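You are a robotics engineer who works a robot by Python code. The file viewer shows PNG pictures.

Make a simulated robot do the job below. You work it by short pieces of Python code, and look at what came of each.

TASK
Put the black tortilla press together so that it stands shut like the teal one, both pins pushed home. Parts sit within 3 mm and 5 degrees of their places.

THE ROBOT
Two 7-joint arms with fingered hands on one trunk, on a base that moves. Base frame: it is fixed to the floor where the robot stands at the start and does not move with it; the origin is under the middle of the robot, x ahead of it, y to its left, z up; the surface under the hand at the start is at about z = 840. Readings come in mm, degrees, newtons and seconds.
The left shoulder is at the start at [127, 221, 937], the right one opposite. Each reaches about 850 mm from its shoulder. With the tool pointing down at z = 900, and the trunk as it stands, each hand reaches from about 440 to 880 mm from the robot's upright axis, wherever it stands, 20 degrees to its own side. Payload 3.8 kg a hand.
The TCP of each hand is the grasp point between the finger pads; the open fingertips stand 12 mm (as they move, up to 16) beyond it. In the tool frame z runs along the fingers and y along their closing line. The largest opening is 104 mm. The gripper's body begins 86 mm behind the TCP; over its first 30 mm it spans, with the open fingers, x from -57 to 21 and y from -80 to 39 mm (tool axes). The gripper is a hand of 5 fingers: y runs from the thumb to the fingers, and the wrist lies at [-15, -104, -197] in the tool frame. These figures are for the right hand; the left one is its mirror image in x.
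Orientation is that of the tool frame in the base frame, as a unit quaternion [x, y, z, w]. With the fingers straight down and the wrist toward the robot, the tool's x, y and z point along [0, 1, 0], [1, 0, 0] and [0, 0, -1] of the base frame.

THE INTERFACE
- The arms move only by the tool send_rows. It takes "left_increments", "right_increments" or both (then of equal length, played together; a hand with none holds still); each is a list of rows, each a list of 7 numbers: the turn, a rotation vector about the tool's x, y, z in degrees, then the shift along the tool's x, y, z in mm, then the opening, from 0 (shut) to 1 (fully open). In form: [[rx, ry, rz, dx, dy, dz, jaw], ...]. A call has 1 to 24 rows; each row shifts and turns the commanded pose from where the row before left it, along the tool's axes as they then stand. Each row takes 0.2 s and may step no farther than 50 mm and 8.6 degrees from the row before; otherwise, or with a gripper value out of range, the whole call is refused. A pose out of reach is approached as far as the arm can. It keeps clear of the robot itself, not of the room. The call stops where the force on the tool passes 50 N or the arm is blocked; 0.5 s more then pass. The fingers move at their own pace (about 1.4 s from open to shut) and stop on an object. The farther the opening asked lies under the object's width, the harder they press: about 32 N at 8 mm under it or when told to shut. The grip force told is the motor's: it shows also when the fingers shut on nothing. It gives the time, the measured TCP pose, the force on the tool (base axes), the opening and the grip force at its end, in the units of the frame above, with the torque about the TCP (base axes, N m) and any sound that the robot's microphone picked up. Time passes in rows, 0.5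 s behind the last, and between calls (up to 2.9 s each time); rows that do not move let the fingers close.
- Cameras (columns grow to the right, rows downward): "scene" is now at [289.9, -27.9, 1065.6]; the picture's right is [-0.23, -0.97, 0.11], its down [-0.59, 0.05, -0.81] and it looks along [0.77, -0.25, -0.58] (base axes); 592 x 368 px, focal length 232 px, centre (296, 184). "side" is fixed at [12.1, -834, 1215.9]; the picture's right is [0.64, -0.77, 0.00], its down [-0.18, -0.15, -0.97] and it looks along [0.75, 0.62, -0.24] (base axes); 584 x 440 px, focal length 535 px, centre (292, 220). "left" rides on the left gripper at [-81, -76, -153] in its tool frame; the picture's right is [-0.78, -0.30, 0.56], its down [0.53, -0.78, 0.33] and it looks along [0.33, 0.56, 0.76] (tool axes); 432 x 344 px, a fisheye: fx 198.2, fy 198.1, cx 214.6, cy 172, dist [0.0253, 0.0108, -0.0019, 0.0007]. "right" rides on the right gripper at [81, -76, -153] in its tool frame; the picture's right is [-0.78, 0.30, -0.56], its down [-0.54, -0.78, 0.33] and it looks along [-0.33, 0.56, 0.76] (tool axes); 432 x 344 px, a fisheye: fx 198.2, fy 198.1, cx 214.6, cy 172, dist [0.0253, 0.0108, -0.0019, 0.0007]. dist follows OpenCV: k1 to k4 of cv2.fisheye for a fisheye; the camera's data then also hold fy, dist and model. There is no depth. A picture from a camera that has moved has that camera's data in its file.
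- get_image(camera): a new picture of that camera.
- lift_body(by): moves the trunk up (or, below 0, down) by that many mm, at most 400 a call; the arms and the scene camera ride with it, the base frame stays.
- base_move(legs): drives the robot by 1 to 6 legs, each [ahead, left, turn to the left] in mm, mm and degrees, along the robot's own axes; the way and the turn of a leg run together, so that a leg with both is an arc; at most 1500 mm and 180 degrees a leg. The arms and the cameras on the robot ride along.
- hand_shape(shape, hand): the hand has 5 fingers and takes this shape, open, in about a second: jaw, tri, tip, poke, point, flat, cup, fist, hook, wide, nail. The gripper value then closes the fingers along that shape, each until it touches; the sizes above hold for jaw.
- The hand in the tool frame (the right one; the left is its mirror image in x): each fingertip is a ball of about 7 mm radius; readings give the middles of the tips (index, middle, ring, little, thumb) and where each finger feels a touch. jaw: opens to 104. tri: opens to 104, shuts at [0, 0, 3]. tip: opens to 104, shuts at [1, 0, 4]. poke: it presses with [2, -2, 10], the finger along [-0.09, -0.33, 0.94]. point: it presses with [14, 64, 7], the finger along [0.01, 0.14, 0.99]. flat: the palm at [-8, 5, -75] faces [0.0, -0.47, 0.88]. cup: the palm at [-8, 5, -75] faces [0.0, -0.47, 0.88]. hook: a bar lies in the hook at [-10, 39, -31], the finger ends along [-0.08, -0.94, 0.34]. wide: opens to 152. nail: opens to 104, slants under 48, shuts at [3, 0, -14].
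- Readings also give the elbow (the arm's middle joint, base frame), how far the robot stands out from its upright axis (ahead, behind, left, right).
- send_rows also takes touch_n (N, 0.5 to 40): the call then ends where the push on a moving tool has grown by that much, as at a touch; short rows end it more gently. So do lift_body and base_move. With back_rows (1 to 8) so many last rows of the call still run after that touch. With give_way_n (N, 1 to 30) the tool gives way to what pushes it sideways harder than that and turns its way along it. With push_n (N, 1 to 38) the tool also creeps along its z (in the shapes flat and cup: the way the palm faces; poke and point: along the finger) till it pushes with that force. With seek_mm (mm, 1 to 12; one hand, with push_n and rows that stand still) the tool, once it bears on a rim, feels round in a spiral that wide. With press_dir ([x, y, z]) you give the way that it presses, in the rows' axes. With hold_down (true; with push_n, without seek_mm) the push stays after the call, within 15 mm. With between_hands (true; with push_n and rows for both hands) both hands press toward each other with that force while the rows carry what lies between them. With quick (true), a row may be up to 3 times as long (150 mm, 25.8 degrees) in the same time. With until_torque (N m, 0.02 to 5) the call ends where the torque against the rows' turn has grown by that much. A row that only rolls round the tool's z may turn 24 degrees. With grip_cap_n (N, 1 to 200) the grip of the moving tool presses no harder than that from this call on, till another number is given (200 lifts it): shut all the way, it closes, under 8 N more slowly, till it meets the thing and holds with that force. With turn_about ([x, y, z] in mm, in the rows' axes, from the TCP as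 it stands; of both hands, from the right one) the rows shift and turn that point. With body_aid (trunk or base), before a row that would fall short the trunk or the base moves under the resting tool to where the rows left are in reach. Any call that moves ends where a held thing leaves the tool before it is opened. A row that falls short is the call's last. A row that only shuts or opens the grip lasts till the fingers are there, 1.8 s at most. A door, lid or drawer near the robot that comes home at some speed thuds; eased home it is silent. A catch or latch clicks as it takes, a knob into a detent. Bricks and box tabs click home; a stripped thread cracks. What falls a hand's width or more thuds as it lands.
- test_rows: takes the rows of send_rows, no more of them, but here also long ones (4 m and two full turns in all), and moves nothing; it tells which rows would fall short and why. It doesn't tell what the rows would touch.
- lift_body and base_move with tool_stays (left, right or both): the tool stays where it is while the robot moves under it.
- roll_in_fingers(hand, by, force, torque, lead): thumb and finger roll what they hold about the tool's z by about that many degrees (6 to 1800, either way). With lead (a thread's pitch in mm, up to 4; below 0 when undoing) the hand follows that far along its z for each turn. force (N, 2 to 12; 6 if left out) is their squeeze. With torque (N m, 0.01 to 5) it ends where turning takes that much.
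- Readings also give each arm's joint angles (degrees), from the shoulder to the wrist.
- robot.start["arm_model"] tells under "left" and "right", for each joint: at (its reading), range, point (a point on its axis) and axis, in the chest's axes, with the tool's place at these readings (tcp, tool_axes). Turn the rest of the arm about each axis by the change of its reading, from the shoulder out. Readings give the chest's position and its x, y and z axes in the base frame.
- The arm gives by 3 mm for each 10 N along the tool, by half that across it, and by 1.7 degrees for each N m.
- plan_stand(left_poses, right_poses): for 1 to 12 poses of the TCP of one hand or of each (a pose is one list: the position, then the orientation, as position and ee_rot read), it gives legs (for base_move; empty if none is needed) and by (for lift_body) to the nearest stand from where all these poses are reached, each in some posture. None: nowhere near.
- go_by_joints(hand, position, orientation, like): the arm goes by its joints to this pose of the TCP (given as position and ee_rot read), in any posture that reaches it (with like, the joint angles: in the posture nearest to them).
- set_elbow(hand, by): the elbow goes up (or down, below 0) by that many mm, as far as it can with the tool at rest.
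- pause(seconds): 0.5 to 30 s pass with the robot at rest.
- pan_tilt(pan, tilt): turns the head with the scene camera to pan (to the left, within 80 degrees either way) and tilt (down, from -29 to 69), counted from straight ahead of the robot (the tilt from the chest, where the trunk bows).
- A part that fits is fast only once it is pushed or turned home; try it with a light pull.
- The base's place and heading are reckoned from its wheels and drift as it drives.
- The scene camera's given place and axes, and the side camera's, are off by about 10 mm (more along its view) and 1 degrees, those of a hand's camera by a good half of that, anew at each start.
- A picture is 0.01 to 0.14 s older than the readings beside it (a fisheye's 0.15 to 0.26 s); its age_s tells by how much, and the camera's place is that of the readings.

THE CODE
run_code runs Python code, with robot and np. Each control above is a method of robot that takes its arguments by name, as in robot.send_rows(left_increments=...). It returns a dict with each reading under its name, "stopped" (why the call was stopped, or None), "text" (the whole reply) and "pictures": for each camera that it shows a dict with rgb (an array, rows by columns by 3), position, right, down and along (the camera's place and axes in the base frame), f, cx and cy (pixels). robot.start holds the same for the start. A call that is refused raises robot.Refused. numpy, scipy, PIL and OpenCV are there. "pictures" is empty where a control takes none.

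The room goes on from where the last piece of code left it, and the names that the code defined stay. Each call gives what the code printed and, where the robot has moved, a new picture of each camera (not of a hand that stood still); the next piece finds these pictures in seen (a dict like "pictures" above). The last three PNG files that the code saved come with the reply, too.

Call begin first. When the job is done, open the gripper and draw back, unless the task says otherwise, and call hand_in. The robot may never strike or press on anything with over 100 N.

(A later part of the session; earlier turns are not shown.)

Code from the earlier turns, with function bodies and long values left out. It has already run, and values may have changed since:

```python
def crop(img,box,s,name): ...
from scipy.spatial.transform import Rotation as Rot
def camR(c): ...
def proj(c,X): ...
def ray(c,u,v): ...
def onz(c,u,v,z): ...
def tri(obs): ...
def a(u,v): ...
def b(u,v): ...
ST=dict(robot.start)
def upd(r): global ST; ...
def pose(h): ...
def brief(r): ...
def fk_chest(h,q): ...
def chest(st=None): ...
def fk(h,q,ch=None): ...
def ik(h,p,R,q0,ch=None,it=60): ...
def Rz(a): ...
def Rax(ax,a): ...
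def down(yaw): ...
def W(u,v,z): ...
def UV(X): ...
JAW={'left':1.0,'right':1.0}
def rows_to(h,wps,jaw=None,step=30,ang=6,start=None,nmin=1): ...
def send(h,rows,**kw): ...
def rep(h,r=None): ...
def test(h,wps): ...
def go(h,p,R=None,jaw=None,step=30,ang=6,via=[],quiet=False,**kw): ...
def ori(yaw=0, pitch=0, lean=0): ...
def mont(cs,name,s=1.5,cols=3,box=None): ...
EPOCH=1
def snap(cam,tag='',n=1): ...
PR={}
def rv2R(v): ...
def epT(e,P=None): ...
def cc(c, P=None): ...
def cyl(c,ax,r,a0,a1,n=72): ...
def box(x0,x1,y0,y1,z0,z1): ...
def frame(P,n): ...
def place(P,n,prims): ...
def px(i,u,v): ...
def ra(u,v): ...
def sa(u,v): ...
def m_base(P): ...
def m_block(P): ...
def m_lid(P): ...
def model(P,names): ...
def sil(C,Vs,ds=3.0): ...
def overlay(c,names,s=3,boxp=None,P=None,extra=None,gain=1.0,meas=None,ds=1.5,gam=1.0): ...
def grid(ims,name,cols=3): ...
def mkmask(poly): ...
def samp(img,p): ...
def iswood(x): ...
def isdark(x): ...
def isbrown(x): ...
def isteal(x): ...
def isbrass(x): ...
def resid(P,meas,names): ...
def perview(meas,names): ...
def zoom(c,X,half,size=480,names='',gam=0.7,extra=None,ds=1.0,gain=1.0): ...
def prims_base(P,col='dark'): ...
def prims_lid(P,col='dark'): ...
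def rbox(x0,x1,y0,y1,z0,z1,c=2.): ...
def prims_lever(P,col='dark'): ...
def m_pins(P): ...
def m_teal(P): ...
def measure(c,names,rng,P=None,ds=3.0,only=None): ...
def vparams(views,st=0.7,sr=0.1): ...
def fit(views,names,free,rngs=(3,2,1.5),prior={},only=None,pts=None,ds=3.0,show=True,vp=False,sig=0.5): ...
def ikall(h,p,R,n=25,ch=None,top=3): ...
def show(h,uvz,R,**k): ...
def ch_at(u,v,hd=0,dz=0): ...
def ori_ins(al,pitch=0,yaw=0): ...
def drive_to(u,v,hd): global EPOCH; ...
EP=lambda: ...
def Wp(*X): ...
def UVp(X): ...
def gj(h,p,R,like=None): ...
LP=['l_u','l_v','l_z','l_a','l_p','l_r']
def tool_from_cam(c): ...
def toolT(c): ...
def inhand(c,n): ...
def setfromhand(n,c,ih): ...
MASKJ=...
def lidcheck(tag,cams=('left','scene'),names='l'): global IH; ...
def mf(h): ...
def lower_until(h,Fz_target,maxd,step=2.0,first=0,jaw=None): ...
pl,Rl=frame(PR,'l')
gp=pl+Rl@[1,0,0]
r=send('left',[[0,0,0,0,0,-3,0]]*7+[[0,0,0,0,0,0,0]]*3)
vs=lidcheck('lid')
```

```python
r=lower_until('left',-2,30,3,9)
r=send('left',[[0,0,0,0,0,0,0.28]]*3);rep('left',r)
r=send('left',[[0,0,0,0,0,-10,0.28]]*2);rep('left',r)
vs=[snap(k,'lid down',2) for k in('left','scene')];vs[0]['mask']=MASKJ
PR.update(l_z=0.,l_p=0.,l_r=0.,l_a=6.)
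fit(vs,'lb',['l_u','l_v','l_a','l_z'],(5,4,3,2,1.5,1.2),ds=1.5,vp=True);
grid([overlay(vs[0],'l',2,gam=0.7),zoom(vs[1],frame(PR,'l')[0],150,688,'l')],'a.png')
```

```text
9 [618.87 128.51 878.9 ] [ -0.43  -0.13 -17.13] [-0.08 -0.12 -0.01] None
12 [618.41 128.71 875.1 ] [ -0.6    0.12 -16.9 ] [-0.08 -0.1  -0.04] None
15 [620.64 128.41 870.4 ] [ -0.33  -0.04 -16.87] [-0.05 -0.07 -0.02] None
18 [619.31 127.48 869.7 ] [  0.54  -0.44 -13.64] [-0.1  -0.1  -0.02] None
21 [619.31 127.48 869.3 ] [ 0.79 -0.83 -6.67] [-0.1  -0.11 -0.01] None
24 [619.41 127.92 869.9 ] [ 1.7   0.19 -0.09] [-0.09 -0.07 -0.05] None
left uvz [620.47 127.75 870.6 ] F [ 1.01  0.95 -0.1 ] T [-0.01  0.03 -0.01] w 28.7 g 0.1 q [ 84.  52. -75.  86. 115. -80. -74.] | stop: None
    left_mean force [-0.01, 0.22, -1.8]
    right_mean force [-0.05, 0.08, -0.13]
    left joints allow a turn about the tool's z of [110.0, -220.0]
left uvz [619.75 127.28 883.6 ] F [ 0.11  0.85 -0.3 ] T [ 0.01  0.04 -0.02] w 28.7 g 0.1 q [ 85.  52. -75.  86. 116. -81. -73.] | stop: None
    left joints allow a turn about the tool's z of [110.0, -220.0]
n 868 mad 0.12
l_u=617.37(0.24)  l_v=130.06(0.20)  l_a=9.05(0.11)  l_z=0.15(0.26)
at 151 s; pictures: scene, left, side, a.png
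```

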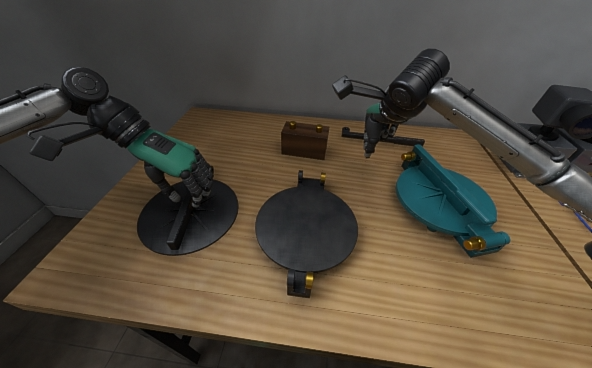

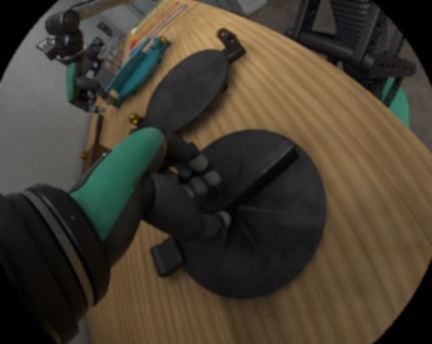

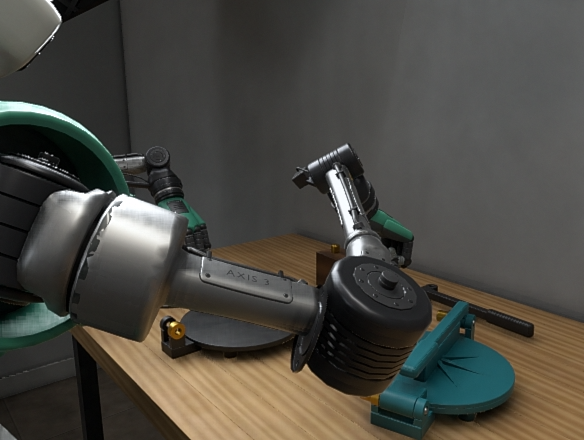

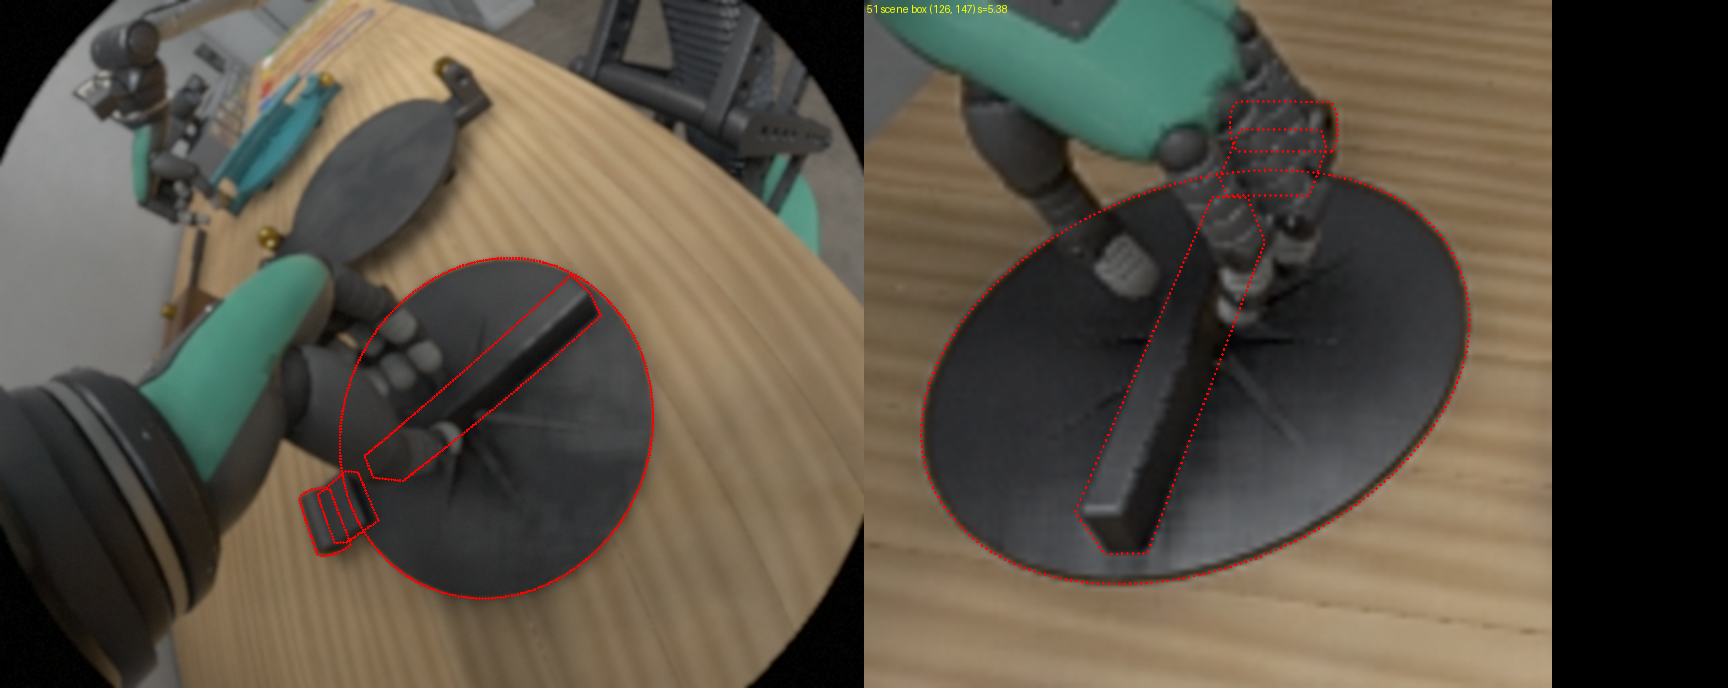

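```python
pl,Rl=frame(PR,'l');gp=pl+Rl@[7,0,0];gp[2]=865
go('left',Wp(gp+[0,0,14]),ori(PR['l_a']-90-2),jaw=0.28)
r=go('left',Wp(gp+[0,0,-3]),ori(PR['l_a']-90-2),step=4,touch_n=3)
r=send('left',[[0,0,0,0,0,-0.5,0.0]]+[[0,0,0,0,0,0,0.0]]*8);rep('left',r)
if ST['left_gripper_force']>28:
    r=send('left',[[0,0,0,0,0,-3,0]]*7+[[0,0,0,0,0,0,0]]*3);rep('left',r)
    IH=(np.array([-9.,-1.5,26.5]),rv2R([0,0,-3.5])@np.diag([1,-1,-1.]))
    vs=lidcheck('lid')
    grid([overlay(vs[0],'l',2,gam=0.7),zoom(vs[1],frame(PR,'l')[0],150,688,'l')],'a.png')
```

```text
left uvz [626.52 132.64 878.4 ] F [ 0.39 -1.24  0.7 ] T [-0.01  0.03  0.02] w 28.7 g 0.0 q [ 84.  54. -74.  88. 114. -76. -67.] | stop: None
    left joints allow a turn about the tool's z of [120.0, -210.0]
   err [ 1.76  0.95 -0.6 ] 0.26
left uvz [622.99 133.26 865.7 ] F [-0.4   0.42  1.4 ] T [-0.02  0.01  0.04] w 28.7 g 0.1 q [ 82.  54. -74.  88. 114. -75. -68.] | stop: stopped in row 5 (left hand): the force on the tool changed by as much as was asked; the commanded pose now lies on the row's line, as far along as the tool got
    left_touch [[-6.2, 23.2, 11.7], None, None, None, None]
    left joints allow a turn about the tool's z of [120.0, -210.0]
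    stopped in row 5 (left hand) the force on the tool changed by as much as was asked; the commanded pose now lies on the row's line, as far along as the tool got
   err [-1.77  1.58  3.7 ] 0.35
left uvz [622.41 132.2  866.5 ] F [ 1.75 -1.34  1.3 ] T [-0.05 -0.05 -0.25] w 9.4 g 31.7 q [ 82.  54. -74.  88. 114. -75. -68.] | stop: None
    left_mean force [0.76, -1.91, 0.35]
    left_touch [[-1.7, 7.8, 3.0], [10.6, 7.9, 3.3], [28.1, 7.0, 0.8], None, [0.2, -7.7, 3.0]]
    right_mean force [-0.07, 0.0, -0.13]
    left joints allow a turn about the tool's z of [120.0, -210.0]
left uvz [624.56 132.7  886.9 ] F [ -0.34  -0.28 -19.2 ] T [-0.04 -0.01  0.  ] w 7.0 g 32.0 q [ 84.  55. -73.  89. 114. -77. -66.] | stop: None
    left_mean force [0.07, -0.06, -18.57]
    left_touch [[-8.9, 9.2, 3.4], [10.1, 6.5, 4.3], [27.4, 4.8, 0.2], None, [-4.6, -7.3, 2.5]]
    right_mean force [0.28, -0.12, 0.05]
    left joints allow a turn about the tool's z of [120.0, -210.0]
n 440 mad 0.111
l_u=613.47(0.63)  l_v=130.00(0.64)  l_z=17.66(0.61)  l_a=15.32(0.15)  l_p=2.26(0.12)  l_r=1.19(0.13)
in hand [-9.05 -0.9  27.94] [ 1.1  -2.21 -8.23]
at 158 s; pictures: scene, left, side, a.png
```

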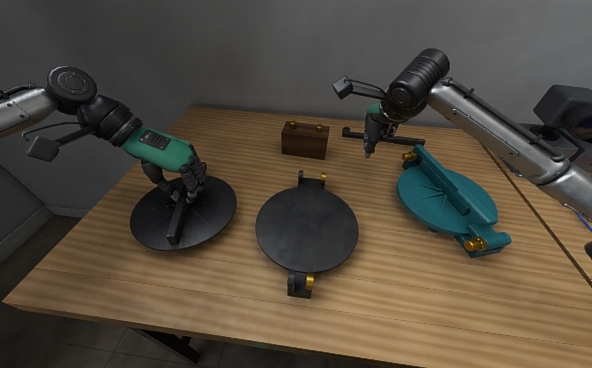

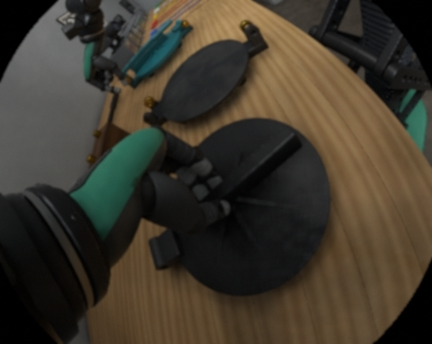

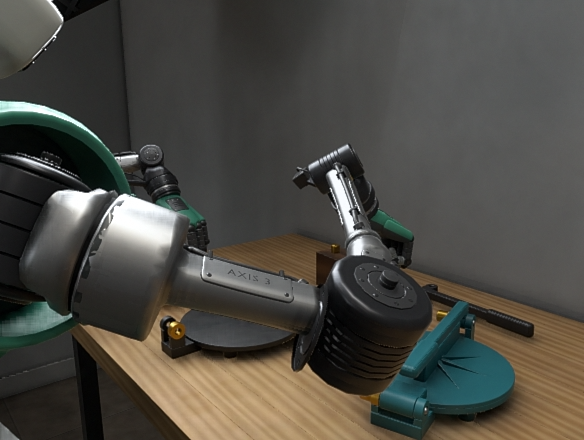

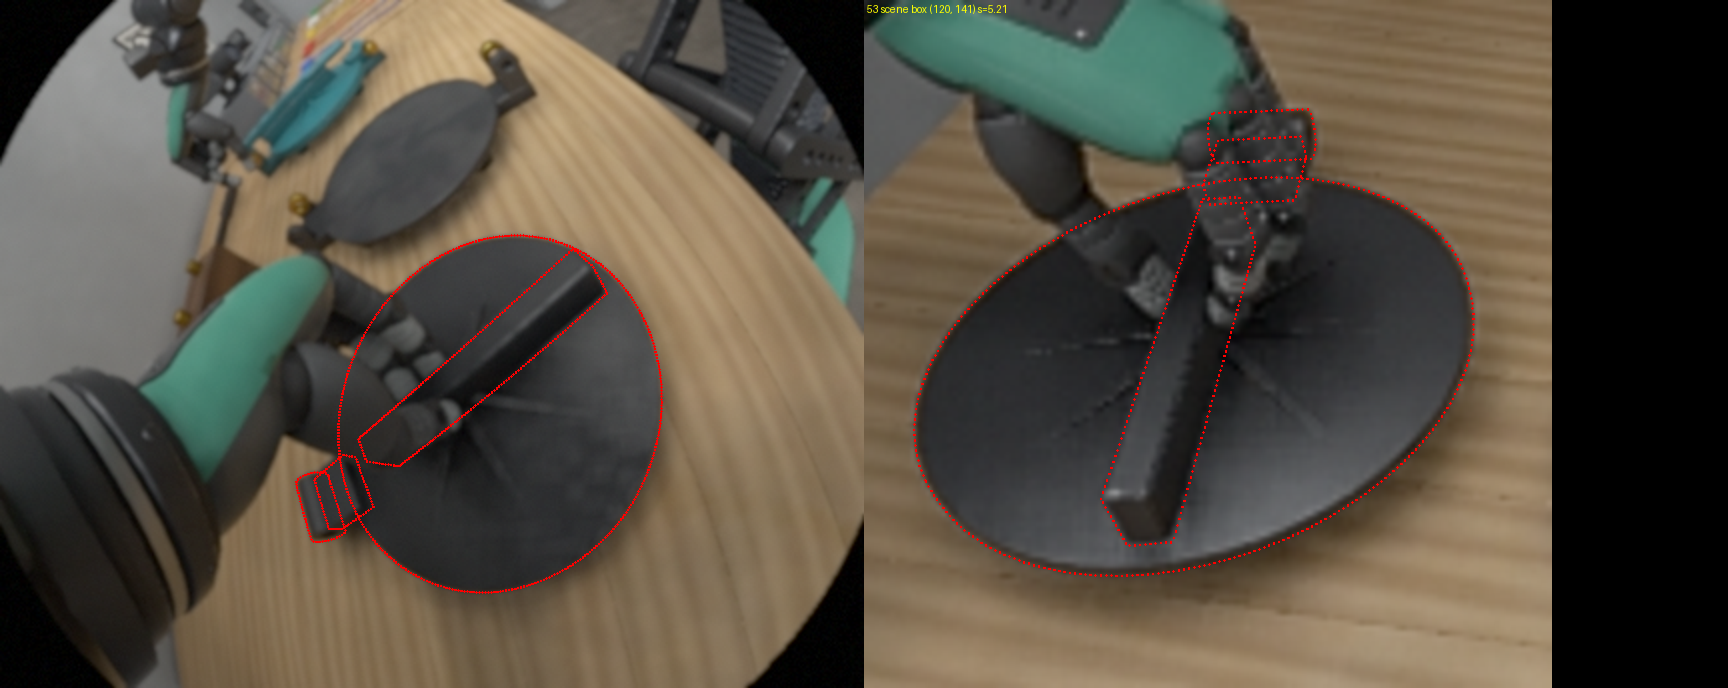

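```python
def tool_for(po,Ro,ih):
    R=Ro@ih[1].T;return np.array(po)-R@ih[0],R
def run_rows(h,rows,**kw):
    for i in range(0,len(rows),24):
        r=send(h,rows[i:i+24],**kw)
        if r['stopped']:break
    rep(h,r);return r
pb,Rb=frame(PR,'b')
t0_=toolT(vs[0])
w1=tool_for([pb[0],125,pb[2]+51],Rb,IH);w2=tool_for(pb+[0,0,51],Rb,IH)
rows=rows_to('left',[w1],step=7,ang=3,start=t0_)+rows_to('left',[w2],step=15,start=w1)+[[0,0,0,0,0,0,0]]
print(len(rows));r=run_rows('left',rows)
def rel_lid():
    pb,Rb=frame(PR,'b');pl,Rl=frame(PR,'l');kn=Rb.T@(pl+Rl@[PR['xk'],0,PR['zk']]-pb)-[PR['xf'],0,PR['zf']]
    print('lid in base',Rb.T@(pl-pb),'rot',np.degrees(Rot.from_matrix(Rb.T@Rl).as_rotvec()),'knuckle off',kn)
def lidcheck2(tag,cams=('left','scene','right')):
    global IH
    vs=[snap(k,tag,3) for k in cams];vs[0]['mask']=MASKJ
    setfromhand('l',vs[0],IH)
    meas=fit(vs,'lbkT',LP,(3,2,1.5,1.2),ds=1.5,vp=True);perview(meas,'lbkT')
    IH=p,R=inhand(vs[0],'l');print('in hand',p,np.degrees(Rot.from_matrix(R@np.diag([1,-1,-1.])).as_rotvec()));rel_lid();return vs
vs=lidcheck2('over base')
FF=pb+Rb@[122,0,40]
grid([zoom(vs[0],pb+[0,0,50],150,560,'lb'),zoom(vs[1],pb+[0,0,50],150,560,'lb'),zoom(vs[2],FF,60,560,'lb'),zoom(vs[2],FF,60,560,'')],'a.png',2)
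```

```text
23
left uvz [ 623.58 -116.92  919.9 ] F [ -0.23   0.56 -18.9 ] T [-0.01  0.01 -0.04] w 7.0 g 32.0 q [ 90.  26. -77.  91. 107. -71. -50.] | stop: None
    left_touch [[-8.7, 9.3, 4.2], [9.3, 6.0, 3.6], [27.4, 4.7, -0.1], None, [-4.2, -7.7, 3.0]]
    left joints allow a turn about the tool's z of [100.0, -200.0]
n 1467 mad 0.144
l_u=614.03(0.10)  l_v=-117.80(0.12)  l_z=50.15(0.18)  l_a=1.73(0.09)  l_p=2.70(0.11)  l_r=0.49(0.16)
{(54, 'left'): (561, 0.15), (55, 'scene'): (438, 0.17), (56, 'right'): (468, 0.12)}
in hand [-9.87 -0.62 29.07] [ 1.34 -4.94 -9.21]
lid in base [-0.79 -1.79 50.15] rot [0.47 2.7  0.93] knuckle off [-0.91  0.12 23.95]
at 164 s; pictures: scene, left, side, a.png
```

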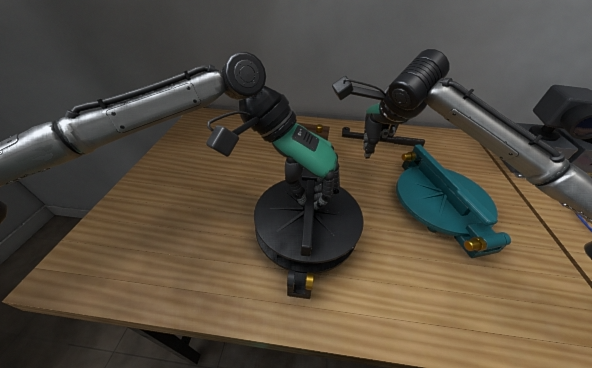

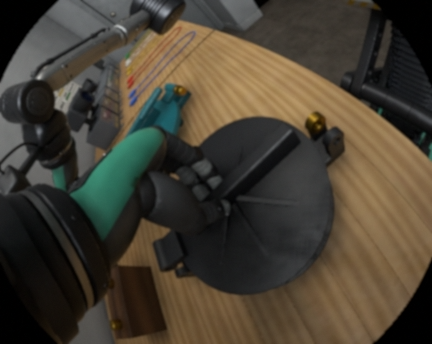

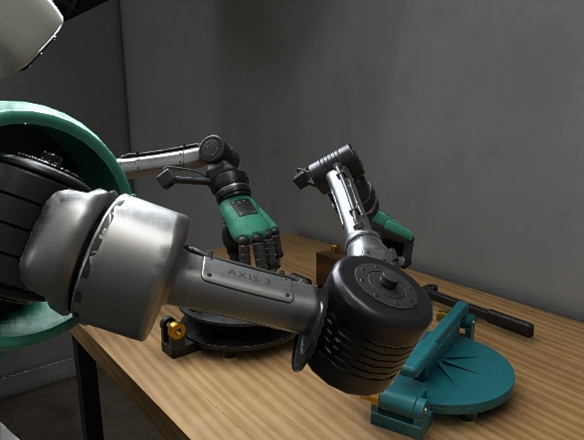

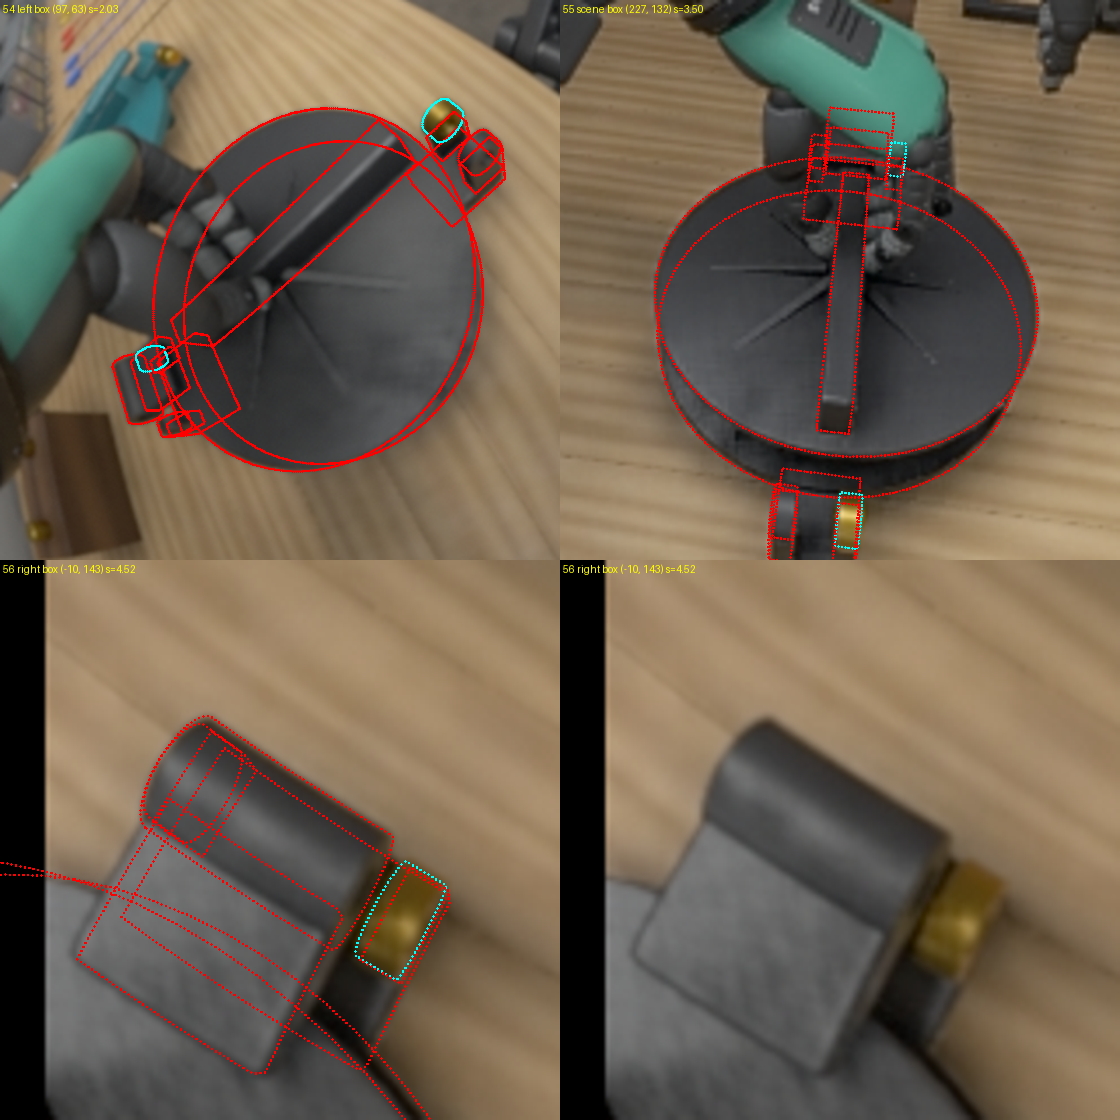

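```python
t0_=toolT(vs[0])
w1=tool_for(pb+[0,0,46],Rb,IH);w2=tool_for(pb+[0,0,27],Rb,IH)
rows=rows_to('left',[w1],step=2,ang=1,start=t0_)+rows_to('left',[w2],step=4,start=w1)
r=run_rows('left',rows,touch_n=4)
vs=lidcheck2('between ears')
grid([zoom(vs[0],pb+[0,0,50],150,560,'lb'),zoom(vs[1],pb+[0,0,50],150,560,'lb'),zoom(vs[2],FF,60,560,'lb'),zoom(vs[2],FF,60,560,'')],'a.png',2)
```

```text
left uvz [ 624.5  -114.66  902.2 ] F [ -1.7   -0.19 -16.2 ] T [ 0.03 -0.12 -0.02] w 7.0 g 31.4 q [ 88.  28. -78.  94. 104. -68. -52.] | stop: stopped in row 8 (left hand): the force on the tool changed by as much as was asked; the commanded pose now lies on the row's line, as far along as the tool got
    left_touch [[-8.8, 9.5, 4.6], [10.3, 5.5, 3.0], [27.1, 3.8, -1.0], None, [-3.8, -7.9, 2.8]]
    left joints allow a turn about the tool's z of [110.0, -200.0]
    stopped in row 8 (left hand) the force on the tool changed by as much as was asked; the commanded pose now lies on the row's line, as far along as the tool got
n 1527 mad 0.144
l_u=616.57(0.10)  l_v=-114.89(0.12)  l_z=31.36(0.20)  l_a=2.19(0.08)  l_p=-5.44(0.10)  l_r=1.33(0.18)
{(57, 'left'): (555, 0.18), (58, 'scene'): (472, 0.18), (59, 'right'): (500, 0.09)}
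in hand [-7.55 -0.87 30.01] [  2.91   0.17 -10.77]
lid in base [ 1.78  1.08 31.36] rot [ 1.4  -5.42  1.47] knuckle off [-0.38  3.76 22.36]
at 166 s; pictures: scene, left, side, a.png
```

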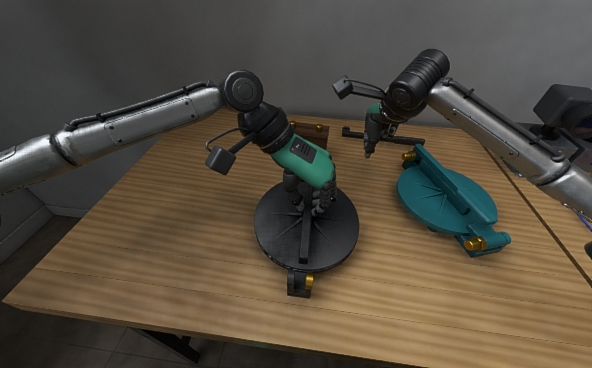

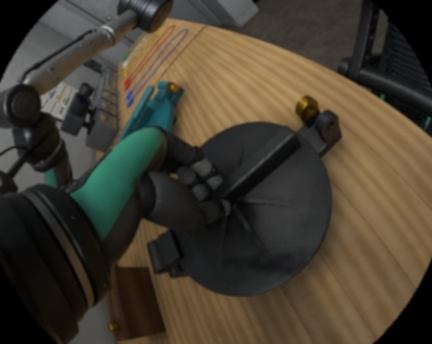

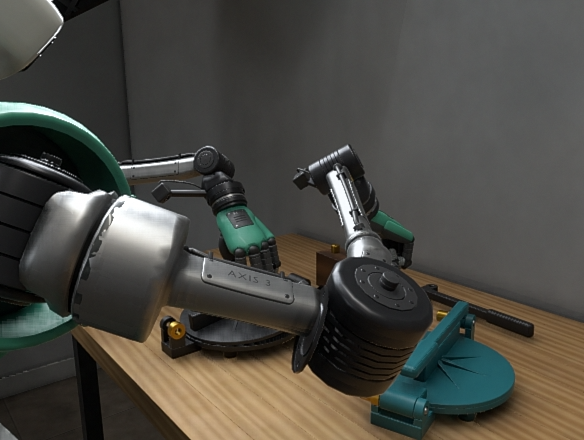

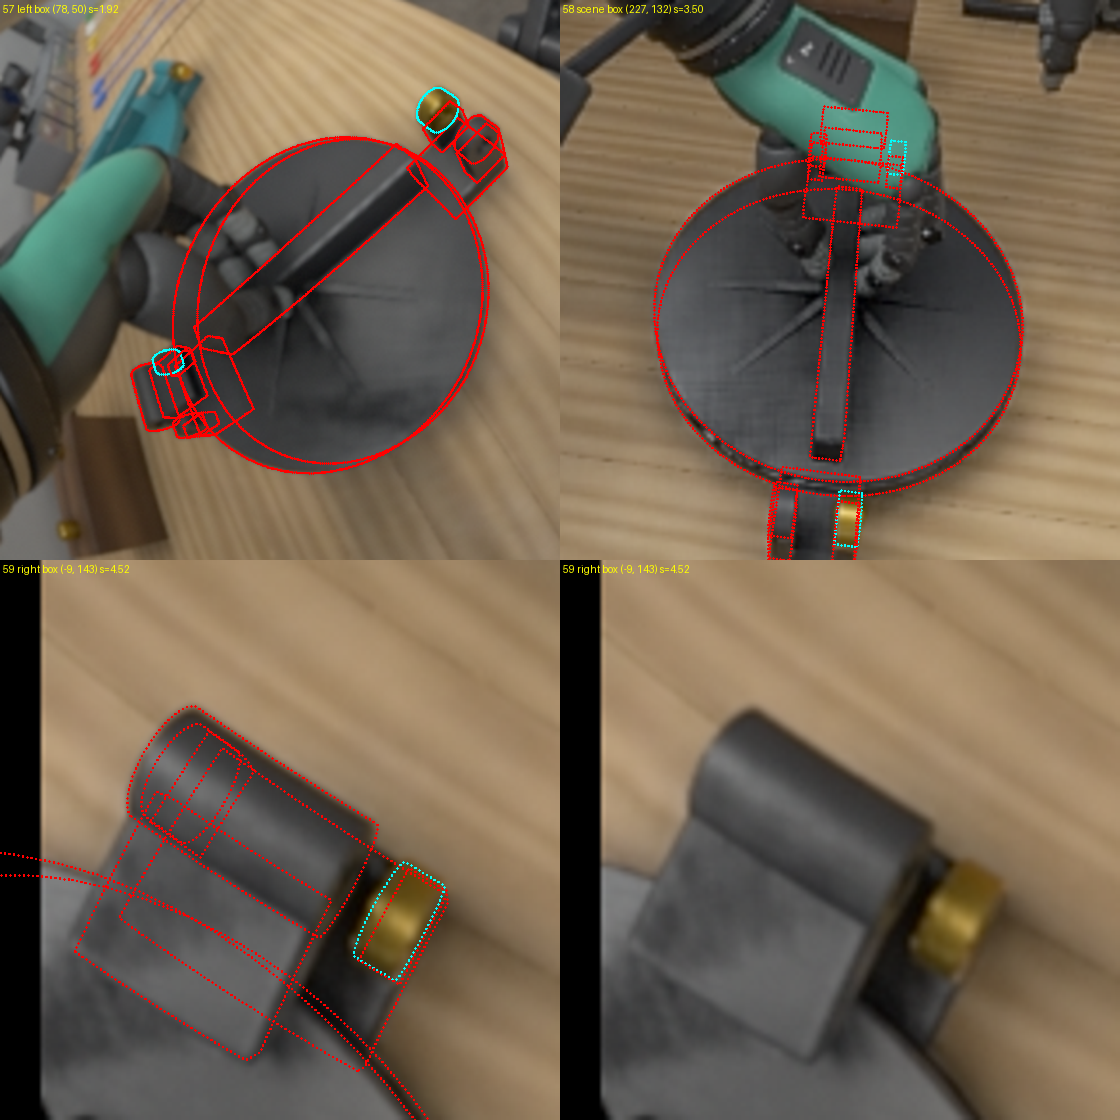

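```python
def rel_rows(h,R,d=(0,0,0),rv=(0,0,0),n=3,jaw=None,about=None):
    # d, rv in table axes; R the tool's axes in table frame; about: pivot minus TCP (table axes)
    Rr=rv2R(rv);d=np.array(d,float)
    if about is not None:d=d+np.array(about)-Rr@np.array(about)
    return rows_to(h,[(d,Rr@R)],jaw=jaw,start=(np.zeros(3),R),nmin=n)
def toolnow(h):
    p,R=pose(h);A,t=epT(EPOCH);return A@p+t,A@R
def rel(h,d=(0,0,0),rv=(0,0,0),n=3,hold=3,jaw=None,about=None,**kw):
    rows=rel_rows(h,toolnow(h)[1],d,rv,n,jaw,about);rows+=[[0,0,0,0,0,0,rows[-1][6]]]*hold
    return run_rows(h,rows,**kw)
r=rel('left',(-1,-1.3,0),(0,0,-1.5),n=3)
vs=lidcheck2('between ears')
grid([zoom(vs[2],FF,60,560,'lb'),zoom(vs[2],FF,60,560,'')],'a.png',2)
```

```text
left uvz [ 620.57 -115.87  901.9 ] F [ -1.14   0.04 -16.4 ] T [ 0.01 -0.16 -0.02] w 7.0 g 31.9 q [ 88.  27. -78.  93. 105. -69. -53.] | stop: None
    left_mean force [-0.65, 0.11, -17.38]
    left_touch [[-9.1, 9.6, 3.6], [9.5, 5.9, 2.6], [27.3, 2.8, -1.4], None, [-5.1, -6.8, 2.5]]
    right_mean force [-0.04, 0.15, 0.2]
    left joints allow a turn about the tool's z of [100.0, -200.0]
n 1516 mad 0.174
l_u=614.33(0.09)  l_v=-115.76(0.12)  l_z=31.43(0.18)  l_a=1.83(0.09)  l_p=-5.20(0.10)  l_r=1.22(0.16)
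{(60, 'left'): (540, 0.22), (61, 'scene'): (466, 0.19), (62, 'right'): (510, 0.14)}
in hand [-8.28 -1.14 30.05] [  3.11   0.18 -11.62]
lid in base [-0.47  0.24 31.43] rot [ 1.27 -5.19  1.1 ] knuckle off [-2.52  2.18 21.93]
at 168 s; pictures: scene, side, a.png
```

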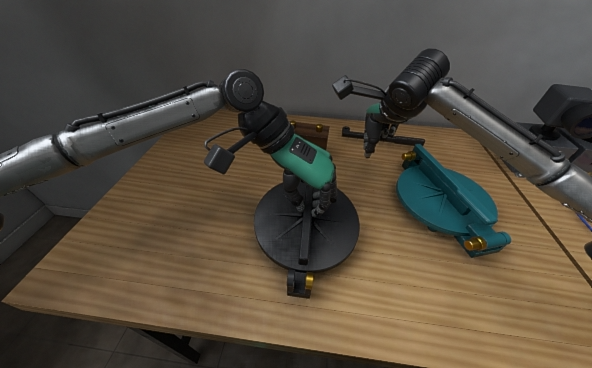

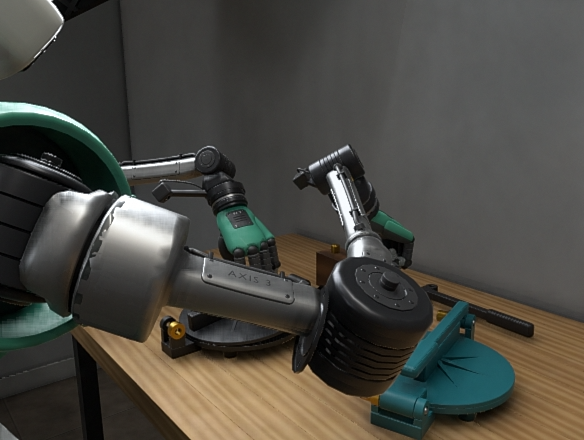

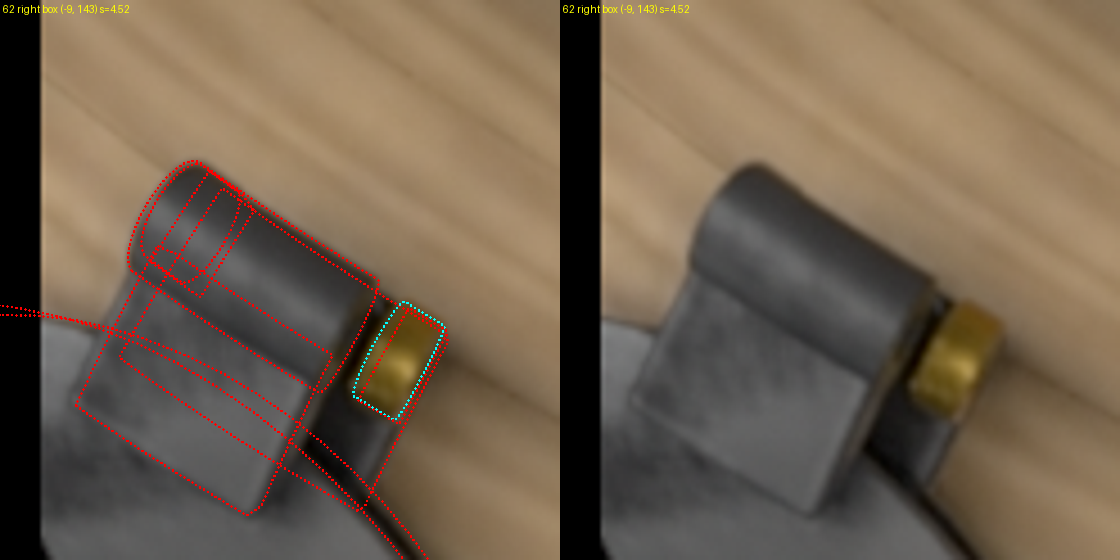

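```python
r=rel('left',(0.7,-0.5,0),(0,0,-1.3),n=3)
vs=lidcheck2('between ears')
grid([zoom(vs[2],FF,60,560,'lb'),zoom(vs[2],FF,60,560,'')],'a.png',2)
```

```text
left uvz [ 623.03 -115.41  901.9 ] F [ -1.01   0.38 -16.9 ] T [ 0.03 -0.1   0.06] w 7.0 g 32.3 q [ 88.  27. -77.  92. 106. -70. -54.] | stop: None
    left_mean force [-1.19, 0.33, -15.99]
    left_touch [[-11.6, 10.2, 4.1], [8.6, 6.3, 2.4], [25.7, 2.9, -1.3], None, [-5.9, -7.2, 2.3]]
    right_mean force [0.06, 0.01, 0.28]
    left joints allow a turn about the tool's z of [100.0, -200.0]
n 1469 mad 0.14
l_u=615.41(0.10)  l_v=-116.80(0.10)  l_z=31.38(0.19)  l_a=2.47(0.08)  l_p=-5.21(0.10)  l_r=1.97(0.18)
{(63, 'left'): (523, 0.17), (64, 'scene'): (448, 0.2), (65, 'right'): (498, 0.1)}
in hand [-7.88 -0.47 29.95] [  3.89  -0.17 -13.45]
lid in base [ 0.6  -0.81 31.38] rot [ 2.04 -5.18  1.77] knuckle off [-1.48  2.32 21.89]
at 169 s; pictures: scene, side, a.png
```

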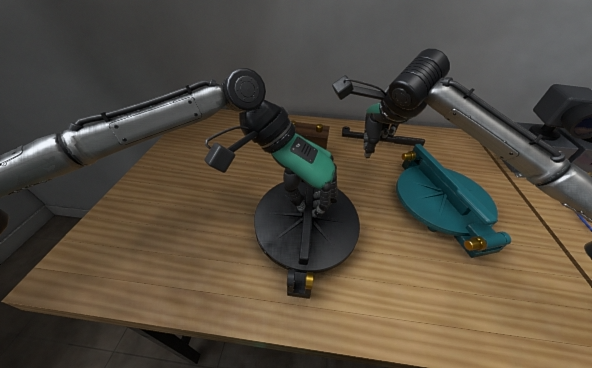

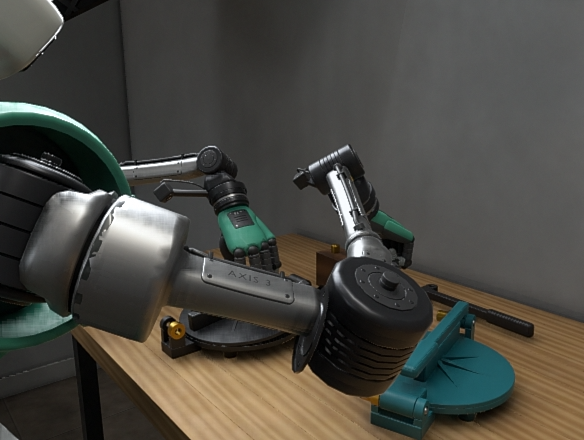

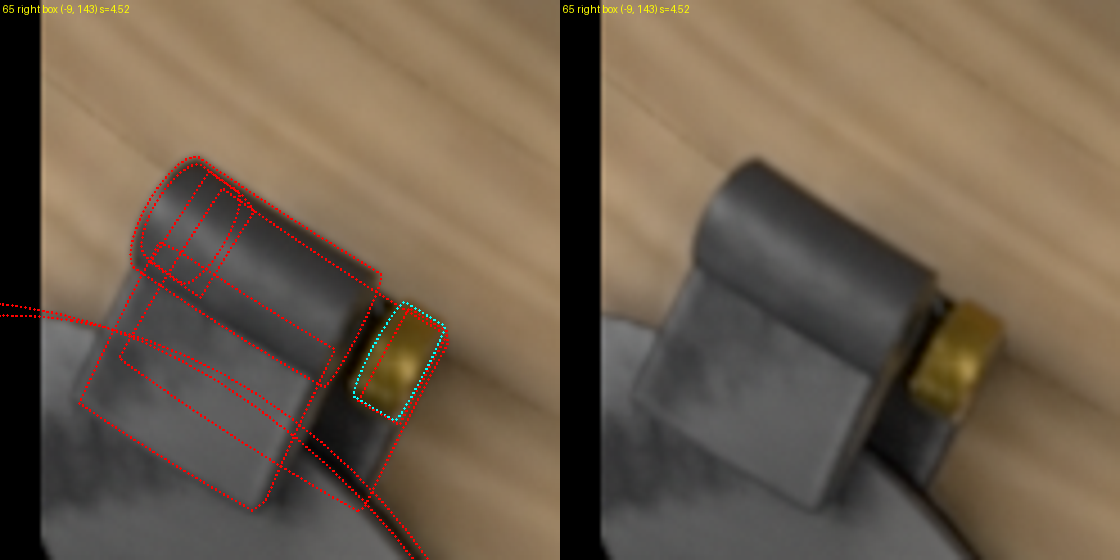

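```python
r=rel('left',(0.7,0,3.5),(-1.5,0,0),n=3)
vs=lidcheck2('between ears')
grid([zoom(vs[2],FF,60,560,'lb'),zoom(vs[2],FF,60,560,'')],'a.png',2)
```

```text
left uvz [ 623.04 -114.58  906.  ] F [ -0.22   1.39 -18.7 ] T [ 0.01 -0.22  0.2 ] w 6.4 g 32.7 q [ 87.  27. -76.  92. 107. -69. -55.] | stop: None
    left_mean force [0.71, 1.62, -17.83]
    left_touch [[-17.2, 9.4, 4.6], [9.8, 5.2, 3.5], None, None, [-7.9, -7.6, 3.0]]
    right_mean force [-0.04, -0.08, 0.06]
    left joints allow a turn about the tool's z of [110.0, -200.0]
n 1304 mad 0.185
l_u=614.68(0.18)  l_v=-116.97(0.15)  l_z=30.62(0.32)  l_a=8.31(0.14)  l_p=8.47(0.18)  l_r=5.35(0.29)
{(66, 'left'): (365, 0.18), (67, 'scene'): (425, 0.22), (68, 'right'): (514, 0.16)}
in hand [-12.02  -0.85  32.18] [  7.2  -14.41 -18.7 ]
lid in base [-0.13 -0.97 30.62] rot [4.78 8.8  7.11] knuckle off [-1.19 13.93 -7.92]
at 170 s; pictures: scene, left, side, a.png
```

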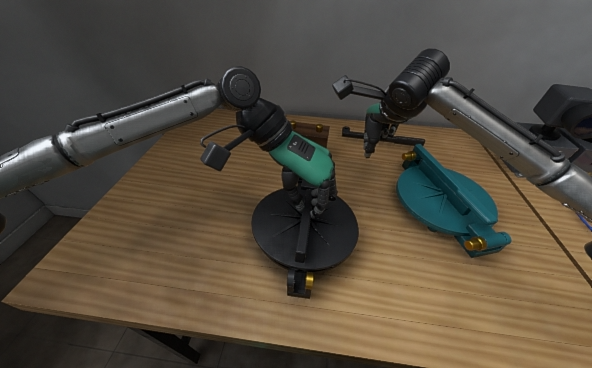

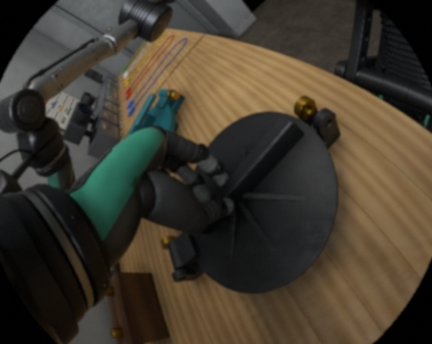

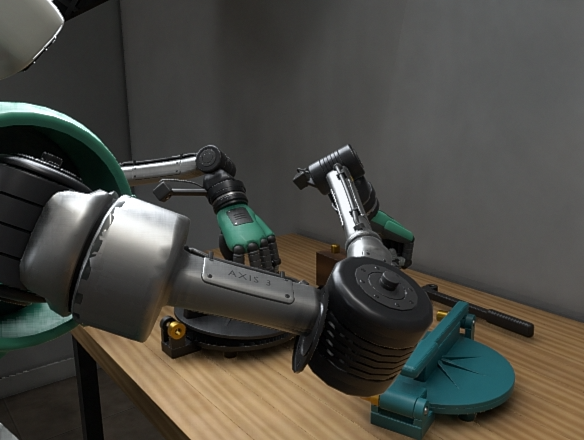

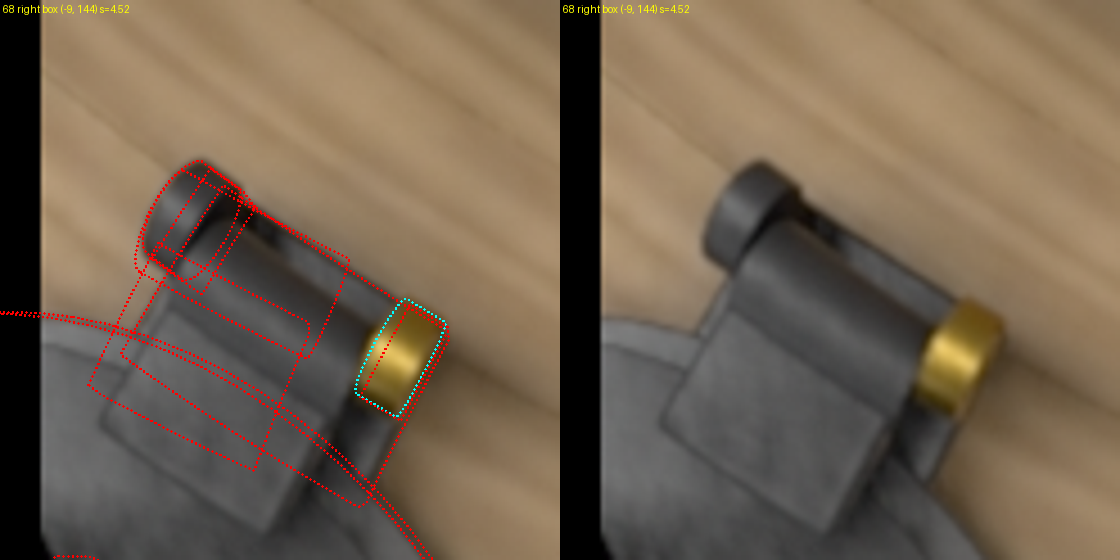

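```python
r=lower_until('left',-2,27,3,6)
vs=[snap(k,'lid on base',3) for k in('left','scene','right')];vs[0]['mask']=MASKJ
PR.update(l_u=610.,l_v=-116.,l_z=20.,l_a=1.,l_p=0.,l_r=0.)
grid([zoom(vs[0],pb+[0,0,30],150,560,''),zoom(vs[1],pb+[0,0,30],150,560,''),zoom(vs[2],FF,60,560,'lb'),zoom(vs[2],FF,60,560,'')],'a.png',2)
```

```text
6 [ 621.68 -115.81  901.1 ] [ -0.89   1.68 -16.62] [-0.07 -0.19  0.2 ] None
9 [ 622.28 -115.78  897.7 ] [ -1.03   1.74 -16.17] [-0.08 -0.26  0.19] None
12 [ 621.88 -116.69  896.2 ] [ -0.41   1.77 -12.32] [-0.05 -0.22  0.18] None
15 [ 621.98 -115.34  895.1 ] [-1.07  1.13 -5.86] [-0.05 -0.14 -0.06] None
18 [ 621.9  -115.45  894.8 ] [-2.49  4.27 -0.06] [-0.1  -0.18 -0.08] None
at 175 s; pictures: scene, left, side, a.png
```

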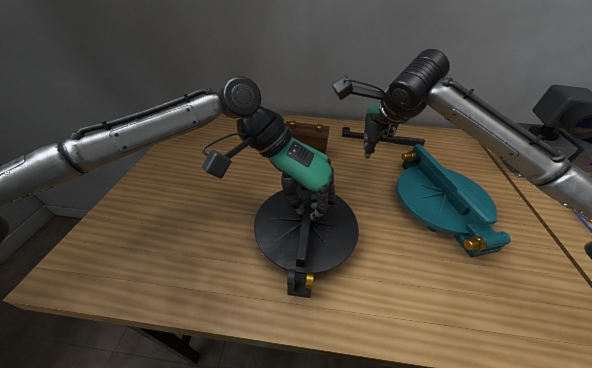

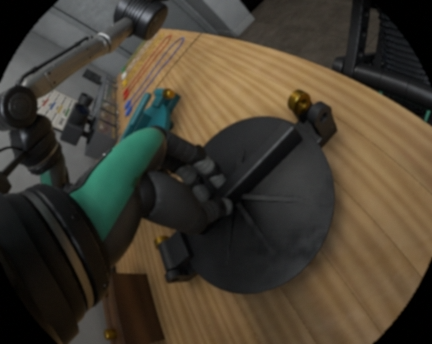

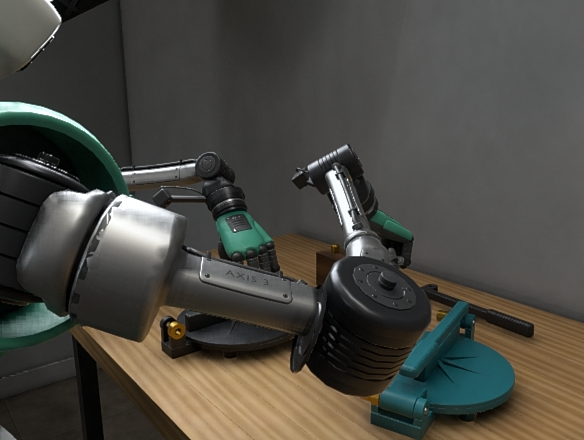

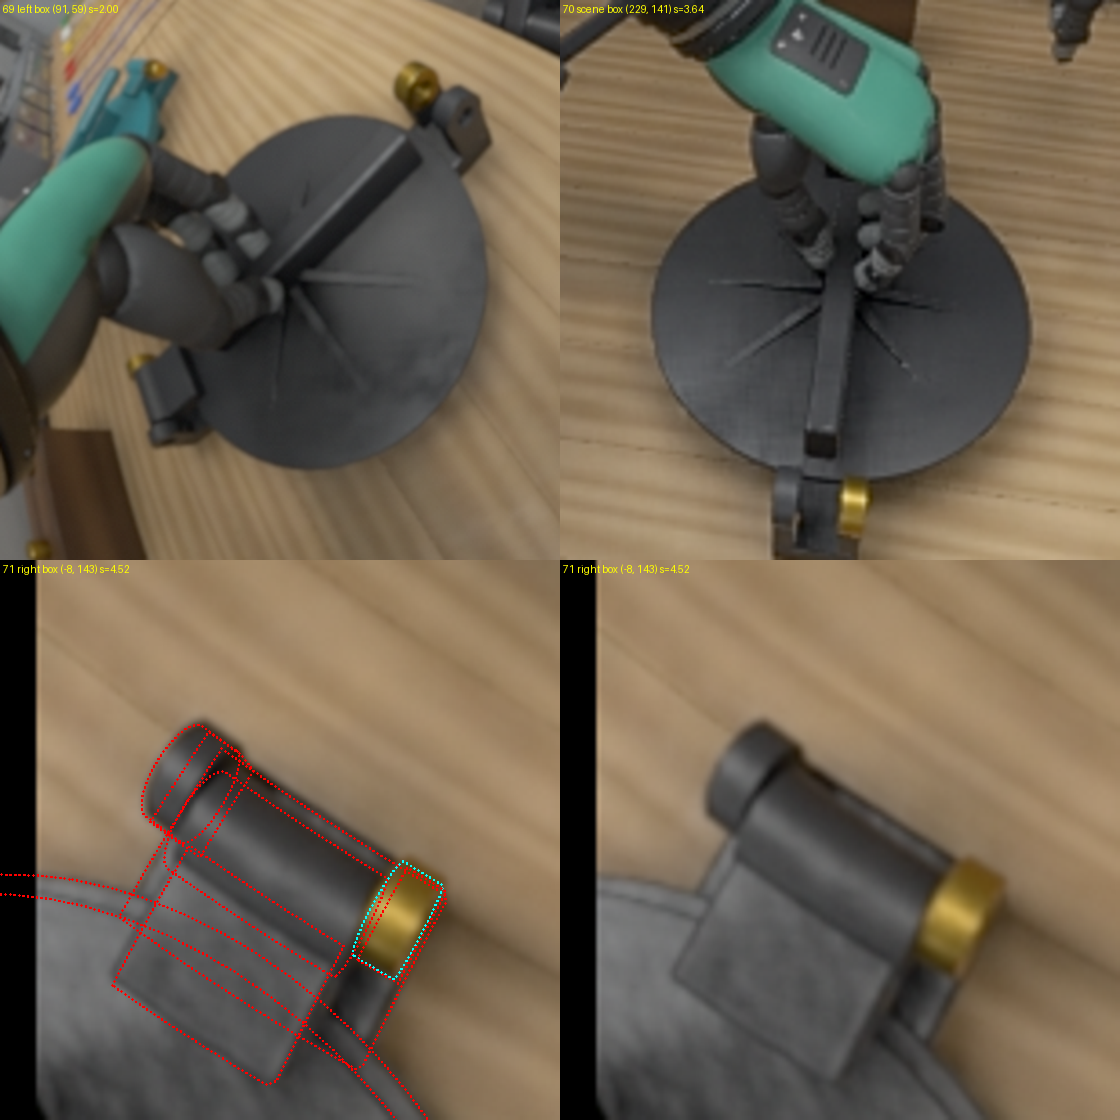

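```python
r=send('left',[[0,0,0,0,0,0,0.28]]*4)
r=rel('left',(0,0,40),n=4)
vs=[snap(k,'lid on base',4) for k in('left','scene','right')];vs[0]['mask']=MASKJ
meas=fit(vs,'lbkT',['l_u','l_v','l_a','b_u','b_v','b_a'],(3,2,1.5,1.2),ds=1.5,vp=True);perview(meas,'lbkT');rel_lid()
grid([zoom(vs[0],pb+[0,0,30],150,560,'lb'),zoom(vs[1],pb+[0,0,30],150,560,'lb'),zoom(vs[2],FF,60,560,'lb'),zoom(vs[2],FF,60,560,'')],'a.png',2)
```

```text
left uvz [ 622.56 -116.03  928.4 ] F [ 0.36 -0.22 -0.2 ] T [-0.01 -0.01  0.05] w 30.0 g 0.1 q [ 88.  27. -74.  92. 107. -72. -54.] | stop: None
    left_mean force [0.05, -0.09, 0.09]
    right_mean force [-0.2, 0.11, 0.35]
    left joints allow a turn about the tool's z of [110.0, -200.0]
n 1520 mad 0.153
l_u=610.35(0.15)  l_v=-114.52(0.15)  l_a=0.73(0.23)  b_u=615.53(0.11)  b_v=-115.90(0.13)  b_a=0.77(0.05)
{(72, 'left'): (512, 0.19), (73, 'scene'): (534, 0.18), (74, 'right'): (474, 0.1)}
lid in base [-5.16  1.45 20.  ] rot [ 0.    0.   -0.03] knuckle off [-5.66  1.38 -0.47]
at 180 s; pictures: scene, left, side, a.png
```

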